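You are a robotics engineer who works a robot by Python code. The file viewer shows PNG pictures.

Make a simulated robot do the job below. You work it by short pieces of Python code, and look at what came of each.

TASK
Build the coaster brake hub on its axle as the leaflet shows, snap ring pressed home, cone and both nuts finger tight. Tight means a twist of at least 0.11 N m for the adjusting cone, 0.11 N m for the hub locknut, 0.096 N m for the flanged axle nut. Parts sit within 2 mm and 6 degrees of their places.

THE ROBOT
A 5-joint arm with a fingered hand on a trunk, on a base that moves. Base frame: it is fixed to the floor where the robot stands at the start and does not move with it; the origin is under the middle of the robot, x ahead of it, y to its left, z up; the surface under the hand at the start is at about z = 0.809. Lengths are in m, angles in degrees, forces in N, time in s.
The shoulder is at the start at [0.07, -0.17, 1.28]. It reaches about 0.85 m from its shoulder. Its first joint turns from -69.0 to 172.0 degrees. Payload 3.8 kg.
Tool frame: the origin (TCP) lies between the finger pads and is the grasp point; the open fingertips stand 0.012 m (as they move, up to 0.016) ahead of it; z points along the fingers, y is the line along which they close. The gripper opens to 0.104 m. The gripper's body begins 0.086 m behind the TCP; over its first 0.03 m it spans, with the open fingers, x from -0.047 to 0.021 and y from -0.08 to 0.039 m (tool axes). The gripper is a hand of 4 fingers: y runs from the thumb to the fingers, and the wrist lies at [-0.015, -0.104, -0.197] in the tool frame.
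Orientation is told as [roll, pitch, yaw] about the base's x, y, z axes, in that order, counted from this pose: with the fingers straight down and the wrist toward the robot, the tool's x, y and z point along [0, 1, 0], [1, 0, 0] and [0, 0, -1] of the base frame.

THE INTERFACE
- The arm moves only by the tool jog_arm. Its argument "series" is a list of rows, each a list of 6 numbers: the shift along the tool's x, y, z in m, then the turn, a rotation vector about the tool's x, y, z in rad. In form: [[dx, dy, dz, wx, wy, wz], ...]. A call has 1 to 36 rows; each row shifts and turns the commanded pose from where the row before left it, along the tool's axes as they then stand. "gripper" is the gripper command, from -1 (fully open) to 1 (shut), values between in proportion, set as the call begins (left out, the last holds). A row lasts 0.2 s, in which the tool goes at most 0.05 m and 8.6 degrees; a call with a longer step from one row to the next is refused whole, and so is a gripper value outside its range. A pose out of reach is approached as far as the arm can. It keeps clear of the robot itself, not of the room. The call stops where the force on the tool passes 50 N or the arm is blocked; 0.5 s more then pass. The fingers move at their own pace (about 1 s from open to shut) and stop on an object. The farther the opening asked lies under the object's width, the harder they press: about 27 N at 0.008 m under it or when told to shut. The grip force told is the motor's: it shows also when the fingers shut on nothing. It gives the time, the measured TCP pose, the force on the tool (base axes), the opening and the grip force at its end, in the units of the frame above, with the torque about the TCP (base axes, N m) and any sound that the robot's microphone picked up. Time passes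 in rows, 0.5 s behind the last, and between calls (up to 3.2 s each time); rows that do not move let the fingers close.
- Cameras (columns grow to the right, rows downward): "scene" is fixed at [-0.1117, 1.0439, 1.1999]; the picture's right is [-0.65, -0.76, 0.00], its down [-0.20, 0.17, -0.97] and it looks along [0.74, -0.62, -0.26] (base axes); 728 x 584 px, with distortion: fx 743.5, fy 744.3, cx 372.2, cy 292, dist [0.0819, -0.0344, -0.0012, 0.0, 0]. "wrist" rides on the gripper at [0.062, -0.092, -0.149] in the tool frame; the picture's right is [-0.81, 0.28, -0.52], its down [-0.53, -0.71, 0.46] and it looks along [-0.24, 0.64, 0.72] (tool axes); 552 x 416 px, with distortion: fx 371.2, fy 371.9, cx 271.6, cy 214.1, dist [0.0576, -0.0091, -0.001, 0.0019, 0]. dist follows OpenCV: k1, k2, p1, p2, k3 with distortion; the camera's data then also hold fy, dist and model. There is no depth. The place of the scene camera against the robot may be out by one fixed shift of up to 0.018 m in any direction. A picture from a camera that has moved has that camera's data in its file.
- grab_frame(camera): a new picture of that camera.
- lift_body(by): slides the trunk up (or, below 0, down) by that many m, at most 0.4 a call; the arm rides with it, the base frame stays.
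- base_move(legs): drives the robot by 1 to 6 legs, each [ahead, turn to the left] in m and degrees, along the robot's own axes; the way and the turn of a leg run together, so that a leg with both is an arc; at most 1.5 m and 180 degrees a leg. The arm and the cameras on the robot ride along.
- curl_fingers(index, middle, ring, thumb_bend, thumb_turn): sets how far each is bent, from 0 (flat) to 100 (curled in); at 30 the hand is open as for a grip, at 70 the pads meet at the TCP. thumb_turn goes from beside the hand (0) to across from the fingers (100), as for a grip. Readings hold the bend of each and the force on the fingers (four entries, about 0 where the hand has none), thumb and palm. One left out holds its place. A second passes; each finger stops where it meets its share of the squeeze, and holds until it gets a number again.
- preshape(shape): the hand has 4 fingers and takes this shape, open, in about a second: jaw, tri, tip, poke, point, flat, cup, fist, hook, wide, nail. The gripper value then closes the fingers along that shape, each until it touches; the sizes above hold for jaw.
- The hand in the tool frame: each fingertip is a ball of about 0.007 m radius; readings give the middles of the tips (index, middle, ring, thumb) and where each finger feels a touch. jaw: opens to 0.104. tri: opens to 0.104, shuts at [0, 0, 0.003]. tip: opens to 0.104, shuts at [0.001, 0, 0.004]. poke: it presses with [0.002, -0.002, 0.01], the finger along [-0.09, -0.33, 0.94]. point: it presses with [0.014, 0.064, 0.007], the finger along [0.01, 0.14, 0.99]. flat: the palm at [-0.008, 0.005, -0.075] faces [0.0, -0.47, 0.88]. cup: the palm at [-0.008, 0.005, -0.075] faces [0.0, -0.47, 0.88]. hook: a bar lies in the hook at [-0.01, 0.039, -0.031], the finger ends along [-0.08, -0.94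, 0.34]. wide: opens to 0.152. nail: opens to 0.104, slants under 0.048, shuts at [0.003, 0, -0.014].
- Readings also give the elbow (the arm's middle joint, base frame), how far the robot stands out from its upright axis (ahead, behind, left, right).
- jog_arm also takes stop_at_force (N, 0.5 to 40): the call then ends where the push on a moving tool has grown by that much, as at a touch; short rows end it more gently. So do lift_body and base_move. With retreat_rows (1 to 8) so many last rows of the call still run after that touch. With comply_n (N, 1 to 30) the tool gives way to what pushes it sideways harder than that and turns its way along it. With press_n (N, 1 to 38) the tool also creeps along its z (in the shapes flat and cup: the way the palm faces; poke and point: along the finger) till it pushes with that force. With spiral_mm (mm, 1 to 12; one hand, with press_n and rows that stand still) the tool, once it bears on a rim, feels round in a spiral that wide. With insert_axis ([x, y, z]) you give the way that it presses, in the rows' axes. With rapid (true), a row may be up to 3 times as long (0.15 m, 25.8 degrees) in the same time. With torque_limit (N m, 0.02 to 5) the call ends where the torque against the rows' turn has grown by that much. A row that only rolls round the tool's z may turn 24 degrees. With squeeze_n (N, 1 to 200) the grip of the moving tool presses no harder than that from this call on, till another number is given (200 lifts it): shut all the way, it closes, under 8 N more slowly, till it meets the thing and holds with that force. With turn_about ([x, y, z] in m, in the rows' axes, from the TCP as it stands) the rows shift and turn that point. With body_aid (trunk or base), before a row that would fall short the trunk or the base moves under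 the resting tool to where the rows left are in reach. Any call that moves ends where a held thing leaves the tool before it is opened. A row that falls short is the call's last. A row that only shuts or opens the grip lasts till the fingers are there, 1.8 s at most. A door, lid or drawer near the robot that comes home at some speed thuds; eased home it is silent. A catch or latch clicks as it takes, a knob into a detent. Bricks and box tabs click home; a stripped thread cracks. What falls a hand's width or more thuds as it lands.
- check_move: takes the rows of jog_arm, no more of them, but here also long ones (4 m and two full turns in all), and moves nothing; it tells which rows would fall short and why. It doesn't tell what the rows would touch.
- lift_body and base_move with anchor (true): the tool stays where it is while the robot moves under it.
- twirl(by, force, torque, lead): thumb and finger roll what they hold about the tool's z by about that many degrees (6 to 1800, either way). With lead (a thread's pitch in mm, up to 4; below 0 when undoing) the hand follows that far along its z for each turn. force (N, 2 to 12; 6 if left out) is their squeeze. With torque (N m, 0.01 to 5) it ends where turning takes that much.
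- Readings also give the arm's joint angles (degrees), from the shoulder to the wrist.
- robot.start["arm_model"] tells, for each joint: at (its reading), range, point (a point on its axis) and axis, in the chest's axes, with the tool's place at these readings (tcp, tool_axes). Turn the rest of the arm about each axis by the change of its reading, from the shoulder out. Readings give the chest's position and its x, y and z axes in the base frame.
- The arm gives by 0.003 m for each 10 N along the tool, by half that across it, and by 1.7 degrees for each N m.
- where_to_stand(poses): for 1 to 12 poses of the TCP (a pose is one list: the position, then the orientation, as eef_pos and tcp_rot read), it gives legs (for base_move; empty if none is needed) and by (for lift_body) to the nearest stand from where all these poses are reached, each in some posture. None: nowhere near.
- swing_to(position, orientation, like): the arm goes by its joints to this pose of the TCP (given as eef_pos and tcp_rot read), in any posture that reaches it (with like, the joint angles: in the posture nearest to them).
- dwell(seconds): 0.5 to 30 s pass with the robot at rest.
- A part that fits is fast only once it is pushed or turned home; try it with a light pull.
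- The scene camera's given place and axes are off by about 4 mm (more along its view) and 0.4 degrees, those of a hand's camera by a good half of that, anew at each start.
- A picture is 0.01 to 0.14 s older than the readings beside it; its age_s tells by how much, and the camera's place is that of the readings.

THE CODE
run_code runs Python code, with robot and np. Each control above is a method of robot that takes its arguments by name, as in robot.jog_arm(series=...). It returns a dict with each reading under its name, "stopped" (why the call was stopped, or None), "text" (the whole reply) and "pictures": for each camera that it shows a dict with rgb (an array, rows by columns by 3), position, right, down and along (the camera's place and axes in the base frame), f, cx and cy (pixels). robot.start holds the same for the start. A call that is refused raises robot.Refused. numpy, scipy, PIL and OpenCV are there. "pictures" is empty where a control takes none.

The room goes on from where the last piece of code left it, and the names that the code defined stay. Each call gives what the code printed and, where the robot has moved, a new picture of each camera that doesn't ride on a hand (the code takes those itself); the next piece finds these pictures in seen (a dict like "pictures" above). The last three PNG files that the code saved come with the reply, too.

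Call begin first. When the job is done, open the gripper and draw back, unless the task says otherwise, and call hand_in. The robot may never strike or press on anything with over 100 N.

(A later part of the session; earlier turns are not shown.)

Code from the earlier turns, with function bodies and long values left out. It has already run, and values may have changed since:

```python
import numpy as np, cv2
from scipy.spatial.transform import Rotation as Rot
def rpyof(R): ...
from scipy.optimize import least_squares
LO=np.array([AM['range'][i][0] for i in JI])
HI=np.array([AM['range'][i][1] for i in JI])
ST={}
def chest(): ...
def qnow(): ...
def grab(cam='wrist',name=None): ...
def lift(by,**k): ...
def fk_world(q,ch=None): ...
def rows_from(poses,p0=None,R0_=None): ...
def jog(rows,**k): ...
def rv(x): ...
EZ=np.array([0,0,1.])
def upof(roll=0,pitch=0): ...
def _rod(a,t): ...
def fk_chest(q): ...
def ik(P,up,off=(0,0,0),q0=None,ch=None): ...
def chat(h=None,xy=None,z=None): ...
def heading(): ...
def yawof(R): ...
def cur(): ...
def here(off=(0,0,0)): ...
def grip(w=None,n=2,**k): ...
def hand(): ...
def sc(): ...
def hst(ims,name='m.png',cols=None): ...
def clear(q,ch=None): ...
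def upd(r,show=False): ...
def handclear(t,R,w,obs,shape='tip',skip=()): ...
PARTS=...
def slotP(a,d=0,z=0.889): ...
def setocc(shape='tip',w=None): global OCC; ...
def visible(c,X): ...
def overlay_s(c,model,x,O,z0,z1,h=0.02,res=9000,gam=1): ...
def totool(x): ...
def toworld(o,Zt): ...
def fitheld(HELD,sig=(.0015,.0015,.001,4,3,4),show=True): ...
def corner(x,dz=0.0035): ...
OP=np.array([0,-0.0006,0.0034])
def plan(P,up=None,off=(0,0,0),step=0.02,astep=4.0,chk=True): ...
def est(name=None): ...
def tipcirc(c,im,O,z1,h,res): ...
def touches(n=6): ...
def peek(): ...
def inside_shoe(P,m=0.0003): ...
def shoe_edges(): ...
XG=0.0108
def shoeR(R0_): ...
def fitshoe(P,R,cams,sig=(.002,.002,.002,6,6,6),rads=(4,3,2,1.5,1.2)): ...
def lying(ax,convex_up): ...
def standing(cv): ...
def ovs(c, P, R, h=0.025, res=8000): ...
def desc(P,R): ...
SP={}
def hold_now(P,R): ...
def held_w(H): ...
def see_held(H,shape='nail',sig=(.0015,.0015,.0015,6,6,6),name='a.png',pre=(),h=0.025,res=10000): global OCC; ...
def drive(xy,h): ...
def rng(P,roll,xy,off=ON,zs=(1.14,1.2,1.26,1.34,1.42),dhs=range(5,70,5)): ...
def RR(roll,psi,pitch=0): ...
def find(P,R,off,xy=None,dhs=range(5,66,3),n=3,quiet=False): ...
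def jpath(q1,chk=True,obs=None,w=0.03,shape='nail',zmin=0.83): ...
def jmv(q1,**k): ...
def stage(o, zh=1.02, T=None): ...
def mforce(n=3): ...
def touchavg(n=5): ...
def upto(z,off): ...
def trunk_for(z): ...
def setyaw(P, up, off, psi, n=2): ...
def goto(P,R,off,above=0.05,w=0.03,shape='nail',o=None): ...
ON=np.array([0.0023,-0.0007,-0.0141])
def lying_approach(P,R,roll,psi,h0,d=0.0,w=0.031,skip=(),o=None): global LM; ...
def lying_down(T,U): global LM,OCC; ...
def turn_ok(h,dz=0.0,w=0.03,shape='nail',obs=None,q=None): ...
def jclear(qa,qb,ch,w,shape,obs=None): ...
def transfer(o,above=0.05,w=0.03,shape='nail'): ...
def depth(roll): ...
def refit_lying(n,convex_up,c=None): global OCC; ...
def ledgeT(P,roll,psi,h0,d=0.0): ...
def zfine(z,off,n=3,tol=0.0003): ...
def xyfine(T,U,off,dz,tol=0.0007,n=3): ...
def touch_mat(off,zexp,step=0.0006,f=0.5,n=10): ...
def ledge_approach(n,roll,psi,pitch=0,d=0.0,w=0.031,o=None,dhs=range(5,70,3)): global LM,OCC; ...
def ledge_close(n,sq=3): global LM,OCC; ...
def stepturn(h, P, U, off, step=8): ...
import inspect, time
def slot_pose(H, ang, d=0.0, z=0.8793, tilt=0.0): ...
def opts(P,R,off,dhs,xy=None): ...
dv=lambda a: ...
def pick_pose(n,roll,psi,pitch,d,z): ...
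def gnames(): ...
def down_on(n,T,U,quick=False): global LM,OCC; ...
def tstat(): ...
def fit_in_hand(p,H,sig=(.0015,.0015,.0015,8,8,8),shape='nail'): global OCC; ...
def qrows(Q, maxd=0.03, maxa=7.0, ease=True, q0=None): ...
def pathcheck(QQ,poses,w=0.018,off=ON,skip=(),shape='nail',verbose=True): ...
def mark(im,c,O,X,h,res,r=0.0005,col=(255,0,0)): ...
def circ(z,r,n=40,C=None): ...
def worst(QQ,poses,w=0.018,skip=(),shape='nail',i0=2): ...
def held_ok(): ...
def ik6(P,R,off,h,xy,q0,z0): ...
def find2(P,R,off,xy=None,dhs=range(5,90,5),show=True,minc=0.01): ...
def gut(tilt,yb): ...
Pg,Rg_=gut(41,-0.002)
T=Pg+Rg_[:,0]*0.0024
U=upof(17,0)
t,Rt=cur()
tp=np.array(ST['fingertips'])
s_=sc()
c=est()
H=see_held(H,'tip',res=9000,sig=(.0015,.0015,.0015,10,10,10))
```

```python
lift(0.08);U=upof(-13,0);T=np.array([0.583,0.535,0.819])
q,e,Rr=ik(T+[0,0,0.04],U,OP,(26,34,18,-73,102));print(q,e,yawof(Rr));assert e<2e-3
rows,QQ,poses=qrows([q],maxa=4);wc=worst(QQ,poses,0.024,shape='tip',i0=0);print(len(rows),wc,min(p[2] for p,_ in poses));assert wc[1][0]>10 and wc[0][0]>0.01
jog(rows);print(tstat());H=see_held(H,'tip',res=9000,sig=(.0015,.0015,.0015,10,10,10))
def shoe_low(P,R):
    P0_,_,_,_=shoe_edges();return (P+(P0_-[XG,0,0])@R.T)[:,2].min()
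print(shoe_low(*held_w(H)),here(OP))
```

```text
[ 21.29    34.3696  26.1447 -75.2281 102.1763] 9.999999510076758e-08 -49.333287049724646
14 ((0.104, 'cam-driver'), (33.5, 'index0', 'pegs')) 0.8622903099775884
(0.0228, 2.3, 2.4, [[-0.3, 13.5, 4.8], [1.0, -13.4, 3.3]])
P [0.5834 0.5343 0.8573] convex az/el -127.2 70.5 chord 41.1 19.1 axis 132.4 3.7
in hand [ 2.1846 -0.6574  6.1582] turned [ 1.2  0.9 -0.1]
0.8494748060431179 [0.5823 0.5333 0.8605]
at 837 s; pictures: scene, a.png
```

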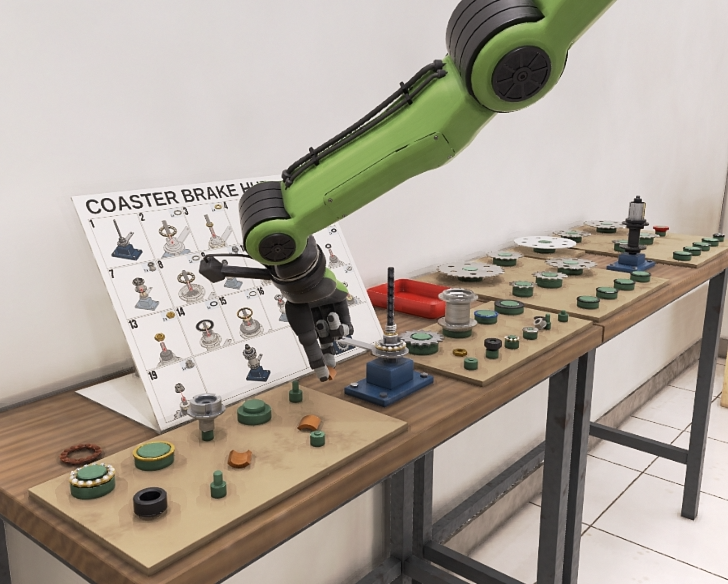

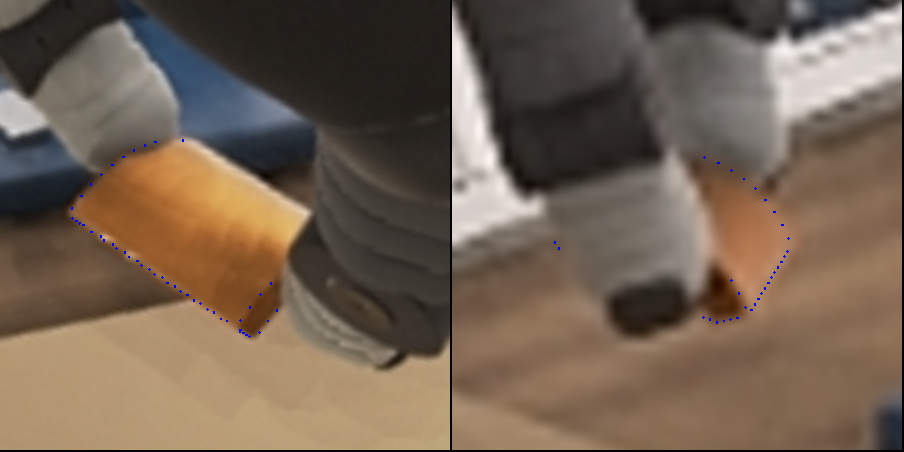

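```python
lift(-0.036);lift(-0.0045,stop_at_force=2);print(tstat());grip(0.034,squeeze_n=20);lift(0.035);LM=None;c=est()
SP['B']=(np.array([0.583,0.534,0.8147]),lying(132,True))
s_=sc();setocc('tip');P,R=SP['B'];SP['B']=fitshoe(P,R,[c,s_],(.003,.003,.0003,.5,.5,8),(6,4,3,2,1.5,1.2));print(desc(*SP['B']),c['n']);hst([ovs(c,*SP['B']),ovs(s_,*SP['B'])],'a.png');OCC=None
PARTS['B']=(*SP['B'][0][:2],0.017,0.82)
P,R=SP['A'];print(desc(P,R))
print('A chord');oA=find2(np.r_[P[:2],0.816],RR(0,56),ON,dhs=range(5,90,4))
print('A ends');find2(np.r_[P[:2],0.816],RR(0,-34),ON,dhs=range(5,90,4))
```

```text
(0.0228, 2.3, 2.5, [[0.2, 12.2, 4.9], [0.6, -13.2, 2.6]])
P [0.5828 0.5337 0.815 ] convex az/el 177.5 89.6 chord 41.7 0.3 axis 131.7 -0.3 4
P [0.5256 0.6902 0.8144] convex az/el -116.1 -86.0 chord 55.9 -4.0 axis -34.1 0.6
A chord
   h 90 z 1.278 [-56.  85.  93. -23. 113.] sens -13.29 (0.052, 'wrist-table')
   h 94 z 1.305 [-54.  76.  88. -21. 107.] sens -7.96 (0.052, 'wrist-table')
   h 98 z 1.337 [-50.  67.  82. -18. 100.] sens -6.51 (0.052, 'wrist-table')
   h 102 z 1.375 [-45.  58.  72. -13.  94.] sens -7.47 (0.052, 'wrist-table')
   h 106 z 1.418 [-38.  50.  58.  -5.  87.] sens 7.09 (0.052, 'wrist-table')
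   h 110 z 1.455 [-30.  44.  41.   4.  82.] sens 4.14 (0.052, 'wrist-table')
A ends
   h 82 z 1.292 [   8.   36.   79. -102.  106.] sens -6.66 (0.052, 'wrist-table')
   h 86 z 1.363 [  7.  34.  66. -89. 111.] sens 5.36 (0.052, 'wrist-table')
   h 90 z 1.415 [  7.  34.  51. -77. 114.] sens 18.67 (0.052, 'wrist-table')
   h 94 z 1.452 [ 10.  33.  35. -66. 116.] sens 32.57 (0.052, 'wrist-table')
at 842 s; pictures: scene, a.png
```

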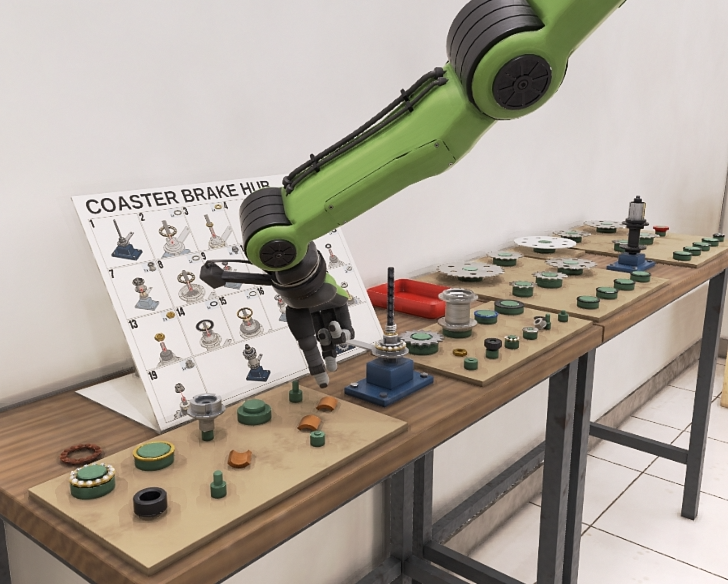

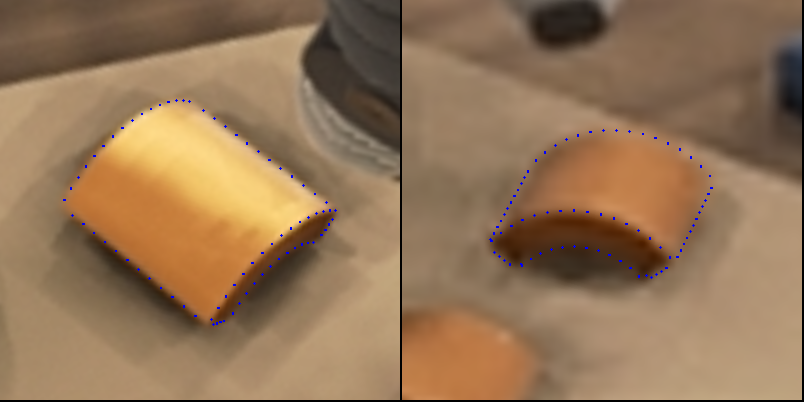

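```python
upd(robot.preshape(shape='nail'));grip(0.031,squeeze_n=20)
P,R=SP['A'];T=np.r_[P[:2],0.8204];Rg=RR(0,56,0);print(handclear(T-Rg@ON,Rg,0.031,PARTS,'nail',skip=('A',)))
q,z,e=ik6(T,Rg,ON,100,chest()[0][:2],(-47,62,77,-15,97),1.355);print(q,z,e);assert e<1e-3
transfer((0,100,z,q),0.05,0.031,'nail');LM=None;c=est();print(c['n'],here(ON))
hst(refit_lying('A',False,c),'a.png')
```

```text
[(2.4, 'ring2', 'driver'), (4.1, 'ring1', 'driver'), (13.6, 'palm', 'driver')]
[-47.7244  62.565   77.2386 -15.3395  97.1738] 1.3586646958699864 1.7159737650027934e-10
transfer 1 via 1.486 t 855.4 p [0.5272, 0.6884, 0.8557] rpy [-0.1, -0.3, 56.0] F [-0.1, -0.3, -0.6] T [0.0, 0.01, 0.0] op 0.0312 g 0.1 q [-46.9, 61.8, 76.7, -15.3, 96.0] base [-0.0402, 0.3746, 100.0] cz 1.411
0 [0.5254 0.6895 0.8696]
P [0.526  0.6907 0.8143] convex az/el 48.7 -86.3 chord 54.3 3.6 axis -35.7 0.4
at 855 s; pictures: scene, a.png
```

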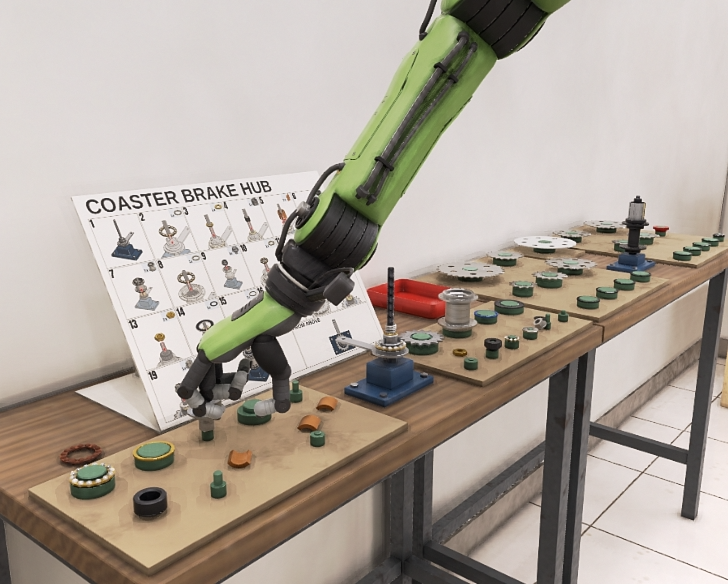

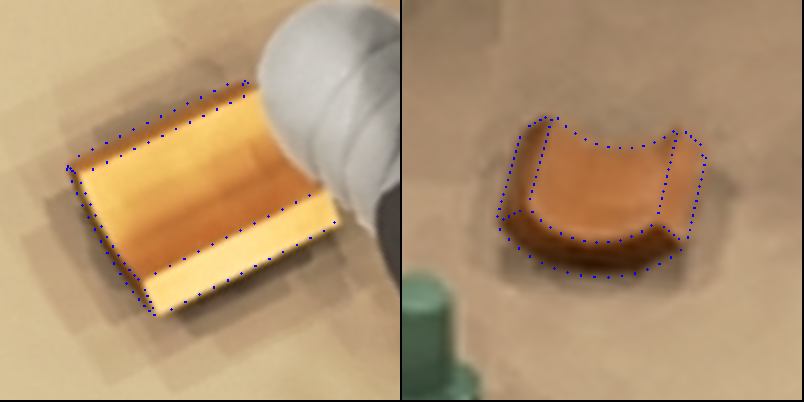

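```python
P,R=SP['A'];T=np.r_[P[:2],0.8204]+dv(144.3)*0.002+dv(54.3)*0.0005;U=upof(0,-1)
H=down_on('A',T,U);hand()
```

```text
NEW out of reach, approached as far as the arm can row 1 (row 1: the arm can't take that pose from this posture; short by 0.002 m and 3.0 degrees)
xy err [-0.7 -1.5] rpy [-0.1 -0.8 58. ] n 0
xy err [ 0.3 -0.2] rpy [-0.1 -1.2 48.9] n 0
[0.5253 0.6929 0.8201] [0.1, 0.0, 0.0, 0.0, 0.0, 0.1] None
shoe in hand [ 0.3577 -1.9821 -8.2577] chord in tool [ 0.094  0.995 -0.043]
tips in shoe frame [[-5.0, 25.0, 0.6], [-7.4, -21.2, -3.4]]
op 0.0312 g 0.2 ff [0.1, 0.0, 0.0, 0.0, 0.0, 0.1] bend [70.0, 93.0, 95.0, 50.0, 100.0] tips [[2.1, 22.7, -14.3], [-8.7, -3.3, -47.1], [-25.1, -6.4, -55.3], [1.7, -23.7, -14.7]] {}
at 866 s; pictures: scene, a.png
```

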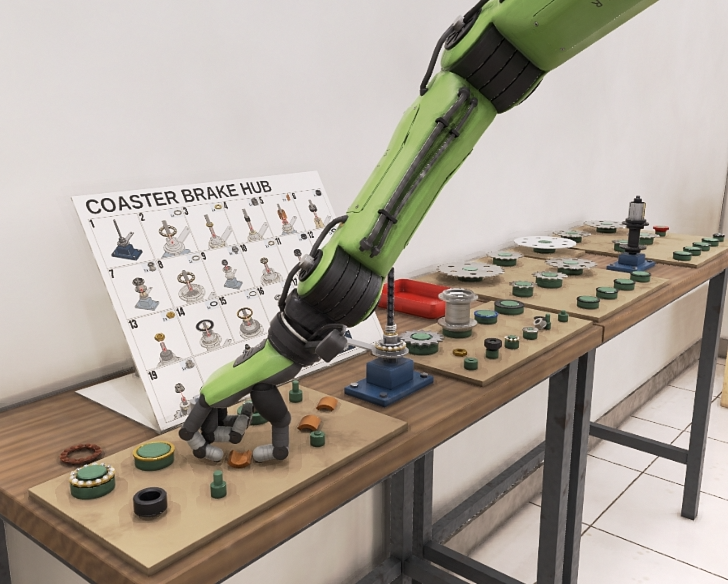

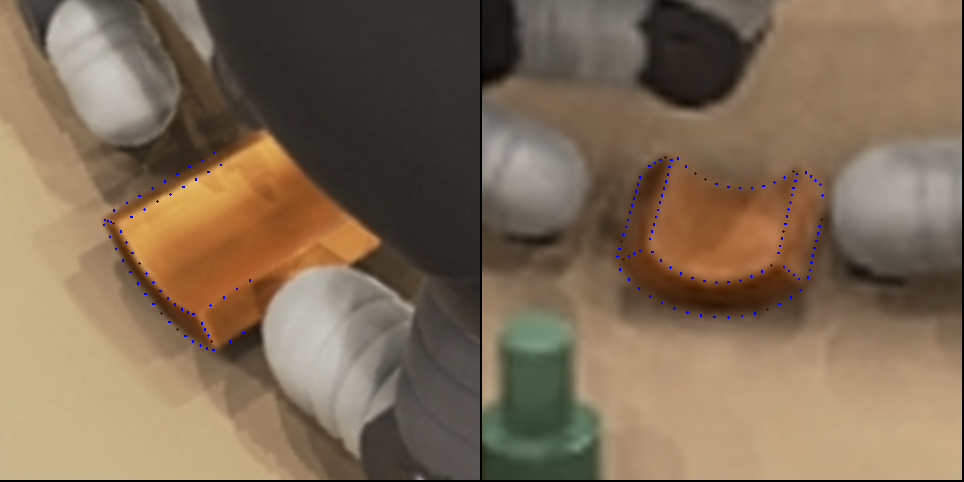

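```python
def pose_to(P,Rg,off,n=2,pad=1,**k):
    t,Rt=cur();p0=t+Rt@off;d=Rot.from_matrix(Rt.T@Rg).as_rotvec();poses=[]
    for i in range(1,n+1):
        s=i/n;Ri=Rt@rv(d*s);poses.append((p0+(np.array(P)-p0)*s-Ri@off,Ri))
    return jog(rows_from(poses,t,Rt)+[[0]*6]*pad,**k)
def relinfo(n):
    global LM,OCC
    P,R=SP[n];LM=(shoeR(R),np.r_[P,0,0,0],'nail');c=est();LM=None;OCC=None;t,Rt=cur();H=hold_now(P,R);tp=np.array(ST['fingertips'])
    print(here(ON),rpyof(Rt).round(1),'in hand',(H[0]*1e3).round(1),'chord',H[1][:,1].round(3),'tips',((t+tp[[0,3]]@Rt.T-P)@R*1e3).round(1).tolist());return H
H=relinfo('A')
pose_to(T+[0,0,0.0004]-dv(54)*0.0005,RR(0,53.5,-2.5),ON,n=3);H=relinfo('A')
```

```text
[0.5253 0.6928 0.8201] [-0.1 -1.2 48.8] in hand [ 0.4 -2.  -8.3] chord [ 0.094  0.995 -0.043] tips [[-5.0, 24.9, 0.6], [-7.4, -21.2, -3.4]]
[0.5253 0.6954 0.8183] [-0.1 -1.1 51.9] in hand [ -1.2  -4.  -10.1] chord [ 0.041  0.998 -0.044] tips [[-2.1, 27.3, -2.4], [-5.5, -19.3, -3.7]]
at 867 s; pictures: scene
```

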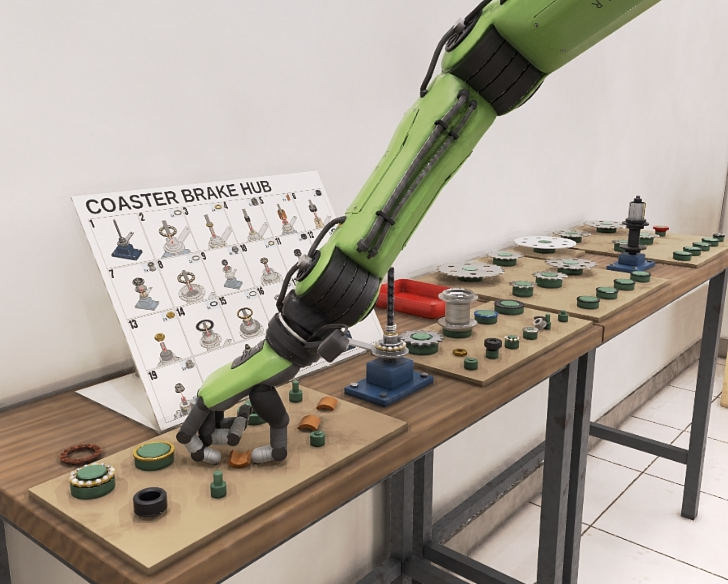

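```python
def exact(P,Rg,off,lift_first=0.0,n=None,quiet=True):
    # arm + trunk together to a full pose, from the present estimate; the hand never goes under both end heights
    t,Rt=cur();off=np.array(off);c0=chest()[0];h=heading()
    qa,za,ea=ik6(t+Rt@off,Rt,off,h,c0[:2],qnow(),c0[2]);qb,zb,eb=ik6(P,Rg,off,h,c0[:2],qa,za)
    assert ea<2e-3 and eb<2e-3,(ea,eb)
    dz=zb-za;assert abs(dz)<0.08,dz
    ch=chat(h,c0[:2],za);m=n or int(max(1,np.ceil(np.abs(qb-qa).max()/4)));poses=[fk_world(qa+(qb-qa)*i/m,ch) for i in range(1,m+1)]
    rows=rows_from(poses,*fk_world(qa,ch))+[[0]*6]
    pre=max(dz,0)+lift_first
    if pre>0.0003: lift(pre)
    jog(rows)
    if abs(dz-pre)>0.0003: lift(dz-pre)
    if not quiet: print('dz',round(dz,4),qb.round(1))
Tg=T+[0,0,0.0003]-dv(54)*0.0005
exact(Tg+[0,0,0.001],RR(0,53.5,-2.5),ON,quiet=False);H=relinfo('A')
```

```text
dz 0.0436 [-36.4  51.9  68.1 -13.9  85.1]
[0.5244 0.6919 0.8239] [ 0.  -2.4 53.5] in hand [ 0.3 -1.  -4.5] chord [ 0.013  1.    -0.022] tips [[-9.4, 24.4, -1.3], [-10.7, -22.4, -1.7]]
at 870 s; pictures: scene
```

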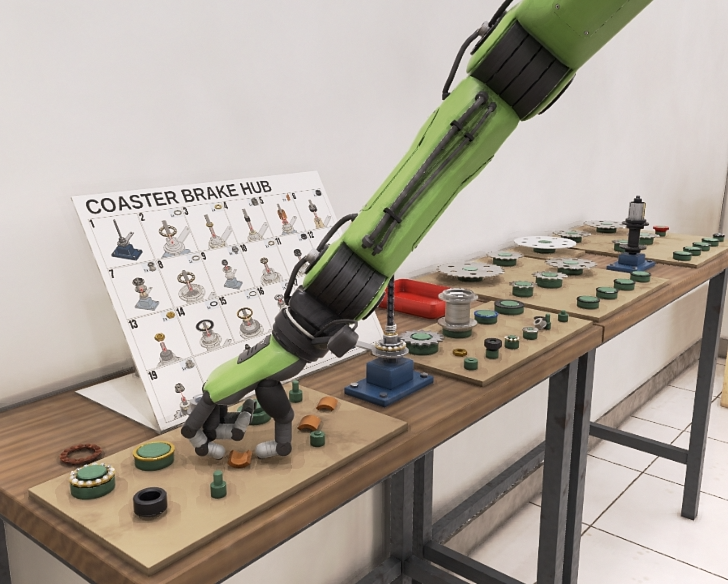

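```python
lift(-0.0031);H=relinfo('A')
t0=ST['time'];grip(None,n=2,squeeze_n=5);print(tstat(),ST['mean force']);hand()
lift(0.006);print(tstat(),ST['ft_force']);hand()
H=see_held((H[0]+[0,0,0.001],H[1]),res=11000,sig=(.0015,.0015,.0015,6,6,6))
```

```text
[0.5235 0.691  0.8199] [ 0.  -2.4 53.5] in hand [ 0.1  0.3 -8.4] chord [ 0.013  1.    -0.021] tips [[-4.2, 22.5, -1.4], [-6.8, -23.9, -1.8]]
(0.0162, 6.9, 7.8, [[0.4, 11.7, -8.3], [0.7, -11.6, -8.0]]) [-0.22, 0.12, 0.27]
op 0.0162 g 5.5 ff [6.9, 0.1, 0.1, 0.1, 7.8, 0.0] bend [73.0, 97.0, 99.0, 50.0, 100.0] tips [[2.8, 14.8, -12.5], [-8.5, -2.7, -54.3], [-24.7, -7.1, -61.7], [3.2, -17.7, -15.4]] {'touch': [[0.0004, 0.0117, -0.0083], None, None, [0.0007, -0.0116, -0.008]]}
(0.0159, 6.7, 7.3, [[-0.8, 10.6, -7.6], [3.4, -11.9, -8.3]]) [-0.1, 0.2, -0.4]
op 0.0159 g 5.0 ff [6.7, 0.0, 0.0, 0.1, 7.3, 0.0] bend [73.0, 99.0, 100.0, 50.0, 100.0] tips [[2.8, 14.8, -12.5], [-8.8, -3.3, -56.4], [-25.3, -5.9, -63.6], [3.2, -17.7, -15.4]] {'touch': [[-0.0008, 0.0106, -0.0076], None, None, [0.0034, -0.0119, -0.0083]]}
P [0.5245 0.6899 0.8204] convex az/el -33.1 -85.6 chord 52.1 0.4 axis -37.9 4.4
in hand [ 0.4647 -1.6619 -8.5098] turned [ 3.2 -4.1  2.1]
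at 873 s; pictures: scene, a.png
```

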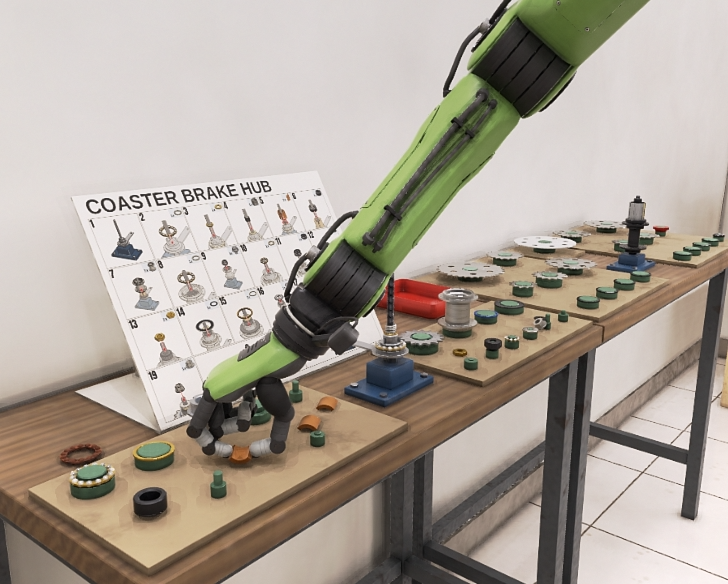

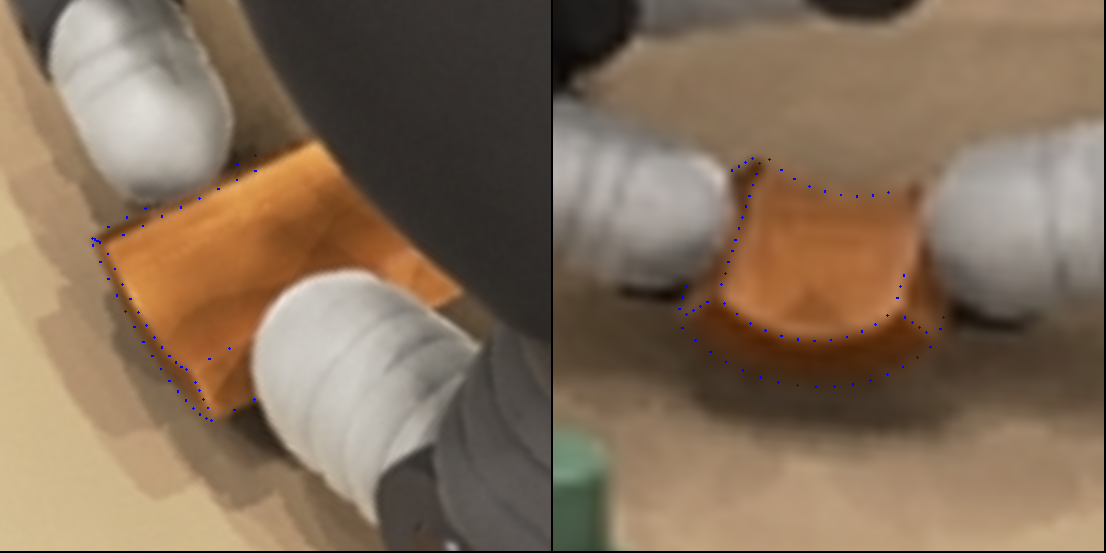

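```python
t0=ST['time'];ims=[];Hh=H
for i in range(6):
    lift(0.008);lift(-0.008);jog([[0,0.004,0,0,0,0],[0,-0.004,0,0,0,0]]*2+[[0]*6]*8)
    p=grab();Hh,im=fit_in_hand(p,Hh,sig=(.001,.001,.001,4,4,4));ims.append(im)
    print(round(ST['time']-t0,1),tstat(),(Hh[0]*1e3).round(1),np.degrees(Rot.from_matrix(H[1].T@Hh[1]).as_rotvec()).round(1))
    if not held_ok(): break
hst(ims,'a.png',3)
```

```text
3.8 (0.016, 7.1, 7.8, [[0.5, 11.0, -8.7], [3.5, -11.6, -7.6]]) [-0.3 -1.6 -8.7] [ 0.5 -7.8 -4.3]
7.9 (0.016, 7.4, 8.1, [[-0.5, 11.0, -7.8], [2.1, -11.6, -7.9]]) [-0.3 -1.5 -8.9] [ 0.2 -9.3 -4.4]
12.1 (0.016, 7.4, 8.1, [[-0.7, 10.6, -8.0], [2.9, -11.5, -7.0]]) [-0.3 -1.5 -8.9] [ 0.2 -9.5 -4.6]
16.2 (0.0157, 7.2, 6.5, [[0.4, 9.9, -7.2], [3.4, -13.0, -8.6]]) [-0.8 -1.8 -8.9] [-0.8 -9.9 -3.7]
20.2 (0.0159, 7.3, 6.9, [[-0.3, 10.9, -8.2], [3.8, -13.3, -7.9]]) [-0.6 -1.9 -8.9] [ 0.4 -9.3 -5. ]
24.2 (0.0155, 7.7, 9.6, [[0.9, 10.1, -7.1], [2.6, -13.0, -9.0]]) [-0.3 -1.2 -9.3] [ 0.7 -8.7 -7.5]
at 897 s; pictures: scene, a.png
```

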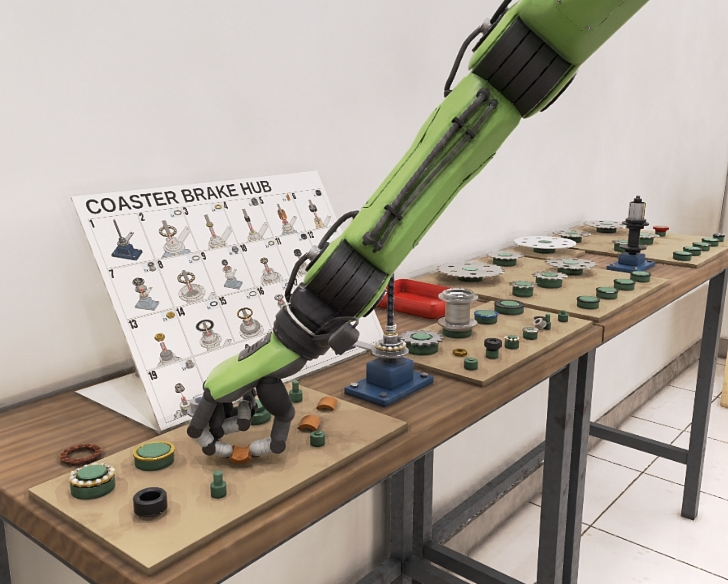

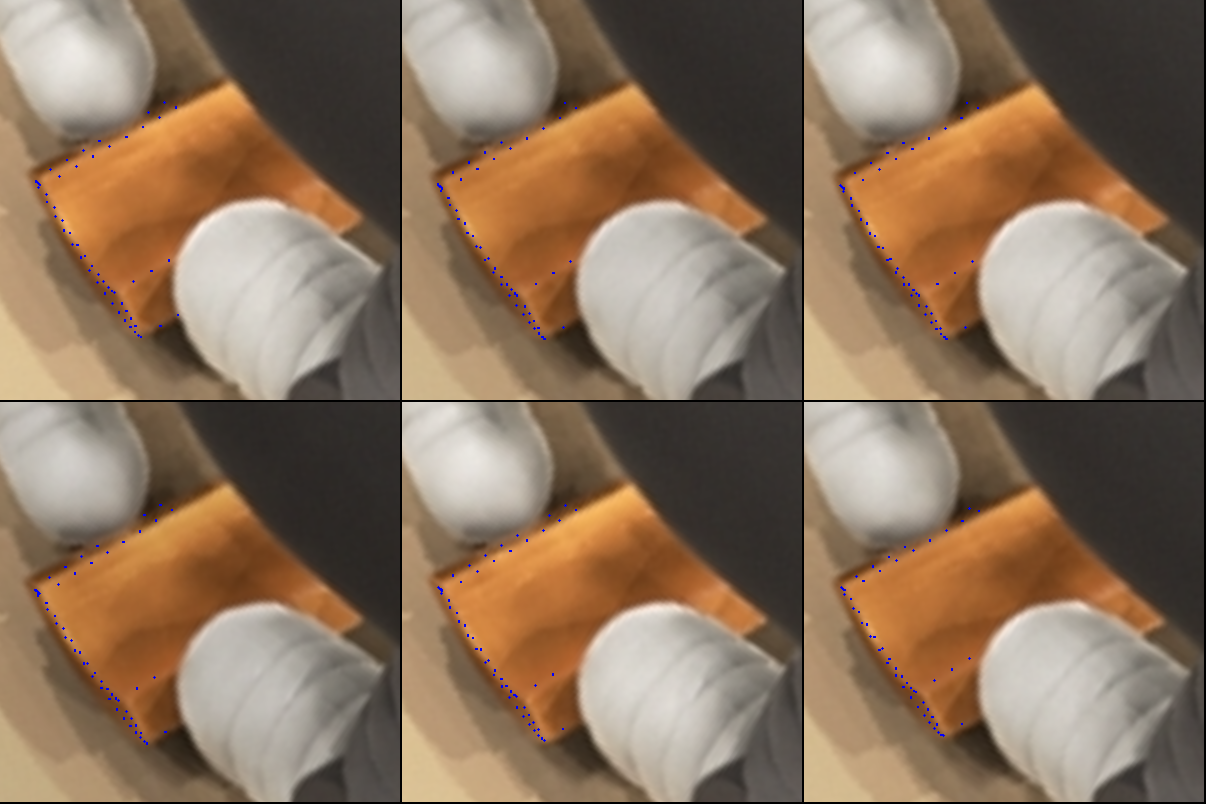

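```python
Ts=np.array([0.535,0.655,0.826])
for roll in (-15,-20,-25,-30):
    s=''
    for z in (1.38,1.42,1.45):
        ch=chat(None,None,z);q,e,Rr=ik(Ts,upof(roll,0),ON,(-36,50,60,10,30),ch);s+=' | %s %4.0f %s %s'%(q.round(),yawof(Rr),clear(q,ch)[0],handclear(Ts-Rr@ON,Rr,0.03,PARTS,'nail',skip=('A',))[0][0]) if e<2e-3 else ' | - '
    print(roll,s)
Tp=np.r_[Ts[:2],0.8204]
for psi in (-70,-60,-50):
    Rg=RR(0,psi);print(psi,handclear(Tp-Rg@ON,Rg,0.031,PARTS,'nail',skip=('A',)))
    for h in range(76,104,4):
        q,z,e=ik6(Tp,Rg,ON,h,chest()[0][:2],(15,34,40,-80,120),1.42)
        if e<2e-3:print('   ',h,round(z,3),q.round(),clear(q,chat(h,None,z)))
```

```text
-15  | [-46.  58.  62.  18.  45.]  105 0.062 8.4 | [-38.  51.  61.   3.  50.]   86 0.062 5.7 | [-31.  45.  55.  -2.  50.]   76 0.062 2.3
-20  | [-45.  58.  60.  22.  33.]  115 0.061 9.3 | [-37.  50.  58.  11.  37.]   99 0.061 8.9 | [-30.  45.  52.   6.  37.]   90 0.061 7.0
-25  | [-44.  57.  58.  28.  23.]  124 0.059 11.5 | [-36.  49.  54.  18.  25.]  110 0.059 8.3 | [-29.  44.  48.  14.  24.]  101 0.059 8.5
-30  | [-43.  55.  55.  33.  13.]  131 0.051 14.2 | [-35.  48.  51.  25.  14.]  119 0.051 9.4 | [-28.  44.  44.  22.  14.]  111 0.051 8.1
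-70 [(7.7, 'ring2', 'pegw'), (8.7, 'ring1', 'pegw'), (9.9, 'index1', 'C')]
    80 1.366 [ 24.  30.  44. -97. 131.] (0.056, 'wrist-table')
    84 1.41 [ 28.  31.  24. -83. 132.] (0.056, 'wrist-table')
    88 1.42 [ 34.  33.   6. -71. 132.] (0.056, 'wrist-table')
-60 [(8.5, 'ring2', 'pegw'), (9.5, 'ring1', 'pegw'), (13.0, 'index1', 'C')]
    80 1.346 [  17.   32.   59. -101.  124.] (0.056, 'wrist-table')
    84 1.408 [ 20.  31.  39. -86. 126.] (0.056, 'wrist-table')
    88 1.438 [ 25.  32.  20. -73. 127.] (0.056, 'wrist-table')
-50 [(11.9, 'ring2', 'pegw'), (12.9, 'ring1', 'pegw'), (17.0, 'index2', 'peg2')]
    80 1.329 [  12.   33.   69. -102.  117.] (0.056, 'wrist-table')
    84 1.398 [ 12.  32.  52. -87. 120.] (0.056, 'wrist-table')
    88 1.442 [ 16.  32.  34. -74. 122.] (0.056, 'wrist-table')
at 897 s; pictures: none, as the robot has not moved
```

```python
def armto(q,w,shape='nail',skip=(),maxa=4.0,via=(),minh=3,minc=0.008,i0=0,**k):
    rows,QQ,poses=qrows(list(via)+[q],maxa=maxa,maxd=0.025);wc=worst(QQ,poses,w,skip=skip,shape=shape,i0=i0);zm=min(p[2] for p,_ in poses)
    print('rows',len(rows),wc,'zmin',round(zm,3));assert wc[1][0]>minh and wc[0][0]>minc
    for i in range(0,len(rows),36):
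        r=jog(rows[i:i+36],**k)
        if r['stopped']:break
    return r
lift(0.035);U=upof(-23,0);q,e,Rr=ik(Ts,U,ON,(-44,57,58,26,27),chat(None,None,1.38));print(q,e,yawof(Rr))
armto(q,0.017,skip=('A',));print(tstat());LM=None
H=see_held(H,res=11000,sig=(.0015,.0015,.0015,4,4,4));print(shoe_low(*held_w(H)),here(ON))
```

```text
[-44.5384  57.0885  58.8393  25.6971  26.7067] 3.2500078853602427e-07 120.65656206415501
rows 20 ((0.097, 'wrist-table'), (18.7, 'ring2', 'driver')) zmin 0.849
(0.0154, 7.2, 7.6, [[0.0, 11.5, -6.9], [3.8, -12.1, -7.9]])
P [0.5382 0.6545 0.8824] convex az/el 22.2 -54.6 chord 116.2 -2.9 axis 28.3 35.3
in hand [ 0.7899 -2.0165 -9.6196] turned [ 2.5 -7.9  0.9]
0.8717483717417711 [0.5348 0.654  0.886 ]
at 903 s; pictures: scene, a.png
```

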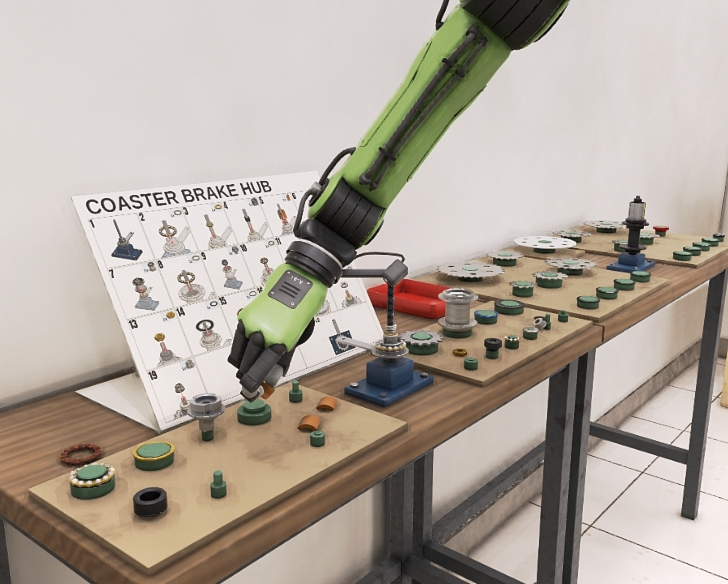

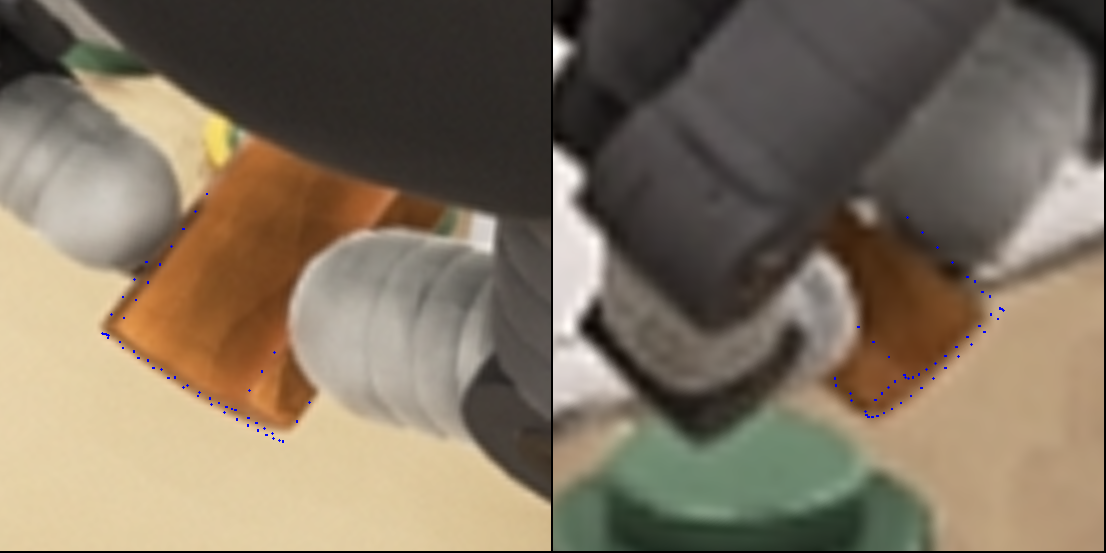

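```python
lift(-0.058);print(tstat());lift(-0.004);print(tstat(),ST['ft_force']);lift(-0.003);print(tstat(),ST['ft_force'])
grip(0.031,squeeze_n=20);lift(0.03);LM=None;c=est()
SP['A']=(np.array([0.538,0.6545,0.8141]),lying(28,False))
hst(refit_lying('A',False,c),'a.png')
```

```text
(0.0154, 7.3, 7.6, [[0.0, 11.0, -7.2], [3.8, -12.1, -7.9]])
(0.0154, 7.3, 7.6, [[-0.7, 11.0, -6.5], [3.8, -12.4, -7.9]]) [-1.1, -0.6, 0.1]
(0.0164, 13.9, 13.9, [[1.3, 11.9, -8.0], [0.9, -11.8, -7.7]]) [0.6, -0.4, 6.9]
P [0.5391 0.6552 0.8139] convex az/el 107.9 -86.5 chord 119.8 3.4 axis 29.8 0.7
at 909 s; pictures: scene, a.png
```

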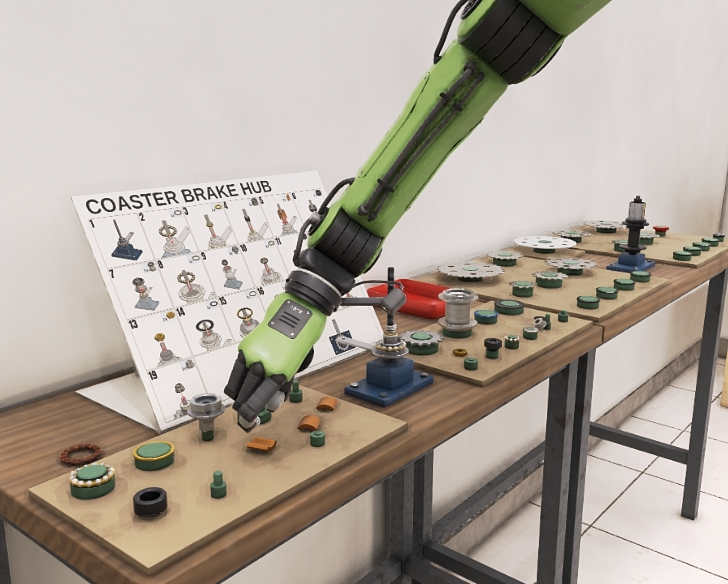

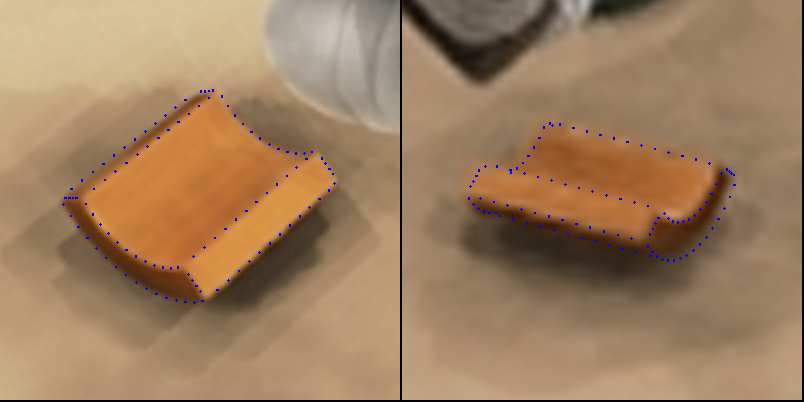

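```python
def search(P,Rg,off,n=150,seed=0,amax=0.15,ymax=0.45,minc=0.005):
    rg=np.random.default_rng(seed);out=[];P=np.array(P,float);off=np.array(off)
    lo=np.r_[LO+3,80,-25,-40,-90];hi=np.r_[HI-3,146,20,ymax*100,170];lo[1]=-7
    def f(x):
        A=_rod(EZ,np.radians(x[8]));p,Q=fk_chest(x[:5]);E=(A@Q)@Rg.T;e=np.array([E[2,1]-E[1,2],E[0,2]-E[2,0],E[1,0]-E[0,1]])*0.5
        return np.r_[(np.r_[x[6:8],x[5]]/100+A@(p+Q@off)-P)*10,e,0.2*(3-np.trace(E)),10*max(0,(x[6]*0.9854+x[7]*0.1702)/100-amax)]
    for i in range(n):
        x0=lo+(hi-lo)*rg.uniform(0.05,0.95,9);s=least_squares(f,x0,bounds=(lo,hi),max_nfev=60,xtol=1e-6)
        if np.linalg.norm(s.fun)<2e-3:
            x=s.x;ch=chat(x[8],x[6:8]/100,x[5]/100);cl=clear(x[:5],ch)
            if cl[0]>minc: out.append((round(float(np.minimum(x[:5]-LO,HI-x[:5]).min()),1),(x[6:8]/100).round(3).tolist(),round(x[8]),round(x[5]/100,3),x[:5].round().tolist(),cl))
    out.sort(key=lambda t:-t[0]);return out
tt0=time.time()
for ang,roll,psi in ((39.8,-62,-50.2),(279.8,-62,189.8),(39.8,-75,129.8),(39.8,88,-50.2)):
    o=search(slotP(ang,0,0.885),RR(roll,psi),ON,n=60);print(ang,roll,psi,len(o),round(time.time()-tt0))
    for t in o[:5]:print('   ',t)
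```

```text
39.8 -62 -50.2 6 10
    (7.0, [-0.091, 0.441], 85, np.float64(1.222), [24.0, 63.0, 9.0, -104.0, 46.0], (0.034, 'cam-table'))
    (7.0, [-0.061, 0.444], 80, np.float64(1.285), [22.0, 55.0, 19.0, -108.0, 53.0], (0.034, 'cam-table'))
    (4.8, [-0.014, 0.45], 75, np.float64(1.348), [17.0, 46.0, 27.0, -110.0, 60.0], (0.034, 'cam-table'))
    (3.4, [-0.02, 0.281], 95, np.float64(1.257), [31.0, 58.0, 5.0, -111.0, 57.0], (0.034, 'cam-table'))
    (3.0, [-0.113, 0.375], 98, np.float64(1.023), [24.0, 85.0, 5.0, -112.0, 30.0], (0.034, 'cam-table'))
279.8 -62 189.8 14 19
    (40.5, [0.138, -0.018], 79, np.float64(0.97), [-16.0, 107.0, 91.0, 57.0, 13.0], (0.034, 'cam-table'))
    (38.6, [0.123, 0.071], 70, np.float64(0.957), [-14.0, 108.0, 96.0, 61.0, 12.0], (0.034, 'cam-table'))
    (38.0, [0.113, 0.226], 55, np.float64(1.048), [-28.0, 108.0, 101.0, 65.0, -7.0], (0.034, 'cam-table'))
    (35.1, [0.12, -0.073], 92, np.float64(1.136), [-31.0, 90.0, 74.0, 60.0, -5.0], (0.034, 'cam-table'))
    (33.3, [0.121, 0.183], 63, np.float64(0.8), [8.0, 114.0, 93.0, 78.0, 30.0], (0.013, 'upper-table'))
39.8 -75 129.8 0 29
39.8 88 -50.2 0 39
at 909 s; pictures: none, as the robot has not moved
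```

```python
tt0=time.time()
for ang,roll,psi,n in ((39.8,-67,-50.2,200),(39.8,-71,-50.2,200),(279.8,-76,9.8,100),(279.8,-70,189.8,80)):
    o=search(slotP(ang,0,0.886),RR(roll,psi),ON,n=n,minc=-0.03);print(ang,roll,psi,len(o),round(time.time()-tt0))
    for t in o[:7]:print('   ',t)
```

```text
39.8 -67 -50.2 13 30
    (6.3, [0.074, 0.438], 76, np.float64(1.424), [15.0, 36.0, 23.0, -109.0, 68.0], (0.022, 'cam-table'))
    (5.2, [0.09, 0.316], 86, np.float64(1.397), [27.0, 37.0, 7.0, -109.0, 70.0], (0.022, 'cam-table'))
    (5.1, [-0.109, 0.432], 90, np.float64(1.119), [22.0, 74.0, 9.0, -110.0, 34.0], (0.022, 'cam-table'))
    (4.1, [-0.108, 0.448], 87, np.float64(1.139), [21.0, 71.0, 13.0, -111.0, 36.0], (0.022, 'cam-table'))
    (3.7, [-0.022, 0.43], 80, np.float64(1.315), [19.0, 50.0, 20.0, -111.0, 55.0], (0.022, 'cam-table'))
    (3.7, [-0.114, 0.45], 91, np.float64(1.104), [21.0, 76.0, 6.0, -107.0, 32.0], (0.022, 'cam-table'))
    (3.6, [-0.124, 0.45], 94, np.float64(0.974), [19.0, 89.0, 6.0, -110.0, 20.0], (0.022, 'cam-table'))
39.8 -71 -50.2 12 61
    (7.7, [0.042, 0.449], 81, np.float64(1.386), [18.0, 42.0, 10.0, -104.0, 60.0], (0.011, 'cam-table'))
    (6.0, [0.068, 0.441], 79, np.float64(1.407), [15.0, 38.0, 19.0, -109.0, 64.0], (0.011, 'cam-table'))
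    (4.7, [-0.114, 0.448], 92, np.float64(1.06), [18.0, 80.0, 7.0, -110.0, 26.0], (0.011, 'cam-table'))
    (4.6, [-0.023, 0.444], 82, np.float64(1.303), [18.0, 52.0, 16.0, -110.0, 51.0], (0.011, 'cam-table'))
    (4.5, [-0.033, 0.417], 86, np.float64(1.277), [20.0, 55.0, 12.0, -111.0, 49.0], (0.011, 'cam-table'))
    (4.1, [-0.092, 0.447], 88, np.float64(1.163), [19.0, 68.0, 11.0, -111.0, 36.0], (0.011, 'cam-table'))
    (3.6, [-0.065, 0.45], 84, np.float64(1.232), [18.0, 60.0, 15.0, -111.0, 43.0], (0.011, 'cam-table'))
279.8 -76 9.8 17 77
    (32.6, [-0.232, 0.344], 88, np.float64(1.187), [-10.0, 68.0, 46.0, -82.0, 30.0], (-0.001, 'cam-table'))
    (25.4, [-0.227, 0.169], 103, np.float64(0.918), [13.0, 89.0, 33.0, -90.0, 2.0], (-0.001, 'cam-table'))
    (20.3, [-0.162, 0.09], 113, np.float64(1.103), [5.0, 74.0, 22.0, -87.0, 21.0], (-0.001, 'cam-table'))
    (20.0, [-0.233, 0.446], 68, np.float64(1.03), [1.0, 78.0, 75.0, -95.0, 12.0], (-0.001, 'cam-table'))
    (20.0, [-0.246, 0.45], 68, np.float64(0.942), [12.0, 83.0, 73.0, -95.0, 0.0], (-0.001, 'cam-table'))
    (19.7, [-0.233, 0.441], 69, np.float64(1.032), [1.0, 78.0, 74.0, -95.0, 12.0], (-0.001, 'cam-table'))
    (17.2, [-0.246, 0.403], 94, np.float64(1.239), [-12.0, 63.0, 19.0, -60.0, 36.0], (-0.001, 'cam-table'))
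279.8 -70 189.8 19 91
    (46.7, [0.14, -0.225], 108, np.float64(1.058), [-19.0, 88.0, 52.0, 68.0, 1.0], (0.014, 'cam-table'))
    (46.6, [0.11, -0.001], 78, np.float64(0.971), [-14.0, 100.0, 87.0, 61.0, 6.0], (0.014, 'cam-table'))
    (43.6, [0.09, 0.086], 69, np.float64(0.93), [-9.0, 103.0, 89.0, 68.0, 9.0], (0.014, 'cam-table'))
    (42.5, [0.156, -0.025], 82, np.float64(1.074), [-23.0, 93.0, 93.0, 51.0, -5.0], (0.014, 'cam-table'))
    (42.1, [0.119, 0.195], 57, np.float64(0.926), [-7.0, 105.0, 102.0, 68.0, 7.0], (0.014, 'cam-table'))
    (39.2, [0.126, 0.151], 63, np.float64(0.829), [6.0, 108.0, 98.0, 70.0, 23.0], (0.007, 'fore-shell'))
    (38.6, [0.122, 0.175], 62, np.float64(0.8), [11.0, 108.0, 96.0, 74.0, 27.0], (-0.008, 'upper-table'))
at 909 s; pictures: none, as the robot has not moved
```

```python
tt0=time.time()
for n,roll,psi in (('A',0,119.8),('A',-6,119.8),('C',5,222.8),('B',5,41.7)):
    P,R=SP[n];T=np.r_[P[:2],0.82];o=search(T,RR(roll,psi),ON,n=100);print(n,roll,psi,len(o),round(time.time()-tt0),handclear(T-RR(roll,psi)@ON,RR(roll,psi),0.031,PARTS,'nail',skip=(n,)))
    for t in o[:7]:print('   ',t)
```

```text
A 0 119.8 28 14 [(9.5, 'thumb1', 'C'), (10.1, 'ring0', 'driver'), (10.1, 'ring1', 'driver')]
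    (23.1, [0.11, 0.242], 137, np.float64(1.418), [-43.0, 43.0, 27.0, 48.0, 56.0], (0.052, 'wrist-driver'))
    (21.1, [0.107, 0.231], 135, np.float64(1.408), [-45.0, 46.0, 32.0, 45.0, 57.0], (0.052, 'wrist-driver'))
    (19.3, [0.105, 0.258], 131, np.float64(1.414), [-47.0, 46.0, 39.0, 41.0, 55.0], (0.052, 'wrist-driver'))
    (17.1, [0.107, 0.248], 128, np.float64(1.401), [-49.0, 50.0, 47.0, 36.0, 57.0], (0.052, 'wrist-driver'))
    (16.9, [0.067, 0.133], 95, np.float64(1.113), [-49.0, 113.0, 76.0, 31.0, 94.0], (0.052, 'wrist-driver'))
    (16.5, [-0.063, 0.231], 86, np.float64(1.069), [-50.0, 112.0, 58.0, 53.0, 86.0], (0.052, 'wrist-driver'))
    (15.5, [0.105, 0.251], 126, np.float64(1.392), [-51.0, 53.0, 53.0, 33.0, 57.0], (0.052, 'wrist-driver'))
A -6 119.8 29 29 [(9.0, 'thumb1', 'C'), (11.0, 'thumb0', 'C'), (12.3, 'ring0', 'driver')]
    (24.8, [0.118, 0.196], 135, np.float64(1.422), [-41.0, 46.0, 35.0, 36.0, 53.0], (0.057, 'wrist-table'))
    (22.1, [0.077, 0.344], 125, np.float64(1.448), [-44.0, 40.0, 37.0, 41.0, 40.0], (0.057, 'wrist-table'))
    (21.9, [0.062, 0.006], 147, np.float64(1.016), [128.0, 106.0, 24.0, -93.0, -88.0], (0.057, 'wrist-table'))
    (21.4, [0.038, 0.287], 130, np.float64(1.4), [-43.0, 45.0, 23.0, 51.0, 48.0], (0.057, 'wrist-table'))
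    (21.1, [0.099, 0.289], 126, np.float64(1.437), [-45.0, 44.0, 46.0, 32.0, 45.0], (0.057, 'wrist-table'))
    (20.2, [0.102, 0.289], 124, np.float64(1.433), [-46.0, 45.0, 50.0, 30.0, 45.0], (0.057, 'wrist-table'))
    (19.0, [0.117, 0.196], 127, np.float64(1.392), [-47.0, 54.0, 55.0, 24.0, 56.0], (0.057, 'wrist-table'))
C 5 222.8 5 47 [(-0.9, 'thumb1', 'peg2'), (1.1, 'thumb0', 'peg2'), (1.3, 'ring2', 'pegw')]
    (3.7, [-0.082, 0.448], 54, np.float64(1.239), [59.0, 24.0, 14.0, -110.0, 168.0], (0.043, 'wrist-driver'))
    (3.1, [-0.083, 0.448], 53, np.float64(1.234), [58.0, 23.0, 16.0, -112.0, 168.0], (0.043, 'wrist-driver'))
    (3.0, [0.1, 0.303], 50, np.float64(1.3), [50.0, -3.0, 25.0, -112.0, -169.0], (0.043, 'wrist-driver'))
    (3.0, [0.069, 0.273], 47, np.float64(1.194), [70.0, -5.0, 5.0, -112.0, -169.0], (0.043, 'wrist-driver'))
    (3.0, [-0.083, 0.45], 53, np.float64(1.234), [58.0, 23.0, 16.0, -112.0, 168.0], (0.043, 'wrist-driver'))
B 5 41.7 32 63 [(-2.6, 'ring2', 'pegs'), (-1.6, 'ring1', 'pegs'), (2.9, 'middle2', 'pegs')]
    (53.9, [0.124, 0.163], 91, np.float64(1.451), [-12.0, 31.0, 69.0, -33.0, 64.0], (0.016, 'fore-axle'))
    (50.0, [0.122, 0.169], 87, np.float64(1.46), [-6.0, 27.0, 66.0, -31.0, 56.0], (0.016, 'fore-axle'))
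    (46.4, [0.151, -0.01], 88, np.float64(1.346), [17.0, 23.0, 65.0, -53.0, 47.0], (0.016, 'fore-axle'))
    (44.2, [0.126, -0.095], 85, np.float64(1.192), [39.0, 21.0, 62.0, -69.0, 36.0], (0.016, 'fore-axle'))
    (40.5, [0.131, 0.118], 75, np.float64(1.369), [7.0, 17.0, 78.0, -52.0, 38.0], (0.016, 'fore-axle'))
    (38.9, [0.117, 0.025], 75, np.float64(1.259), [23.0, 16.0, 78.0, -68.0, 33.0], (0.016, 'fore-axle'))
    (36.8, [0.04, -0.081], 74, np.float64(1.037), [62.0, 17.0, 52.0, -78.0, 22.0], (0.016, 'fore-axle'))
at 909 s; pictures: none, as the robot has not moved
```

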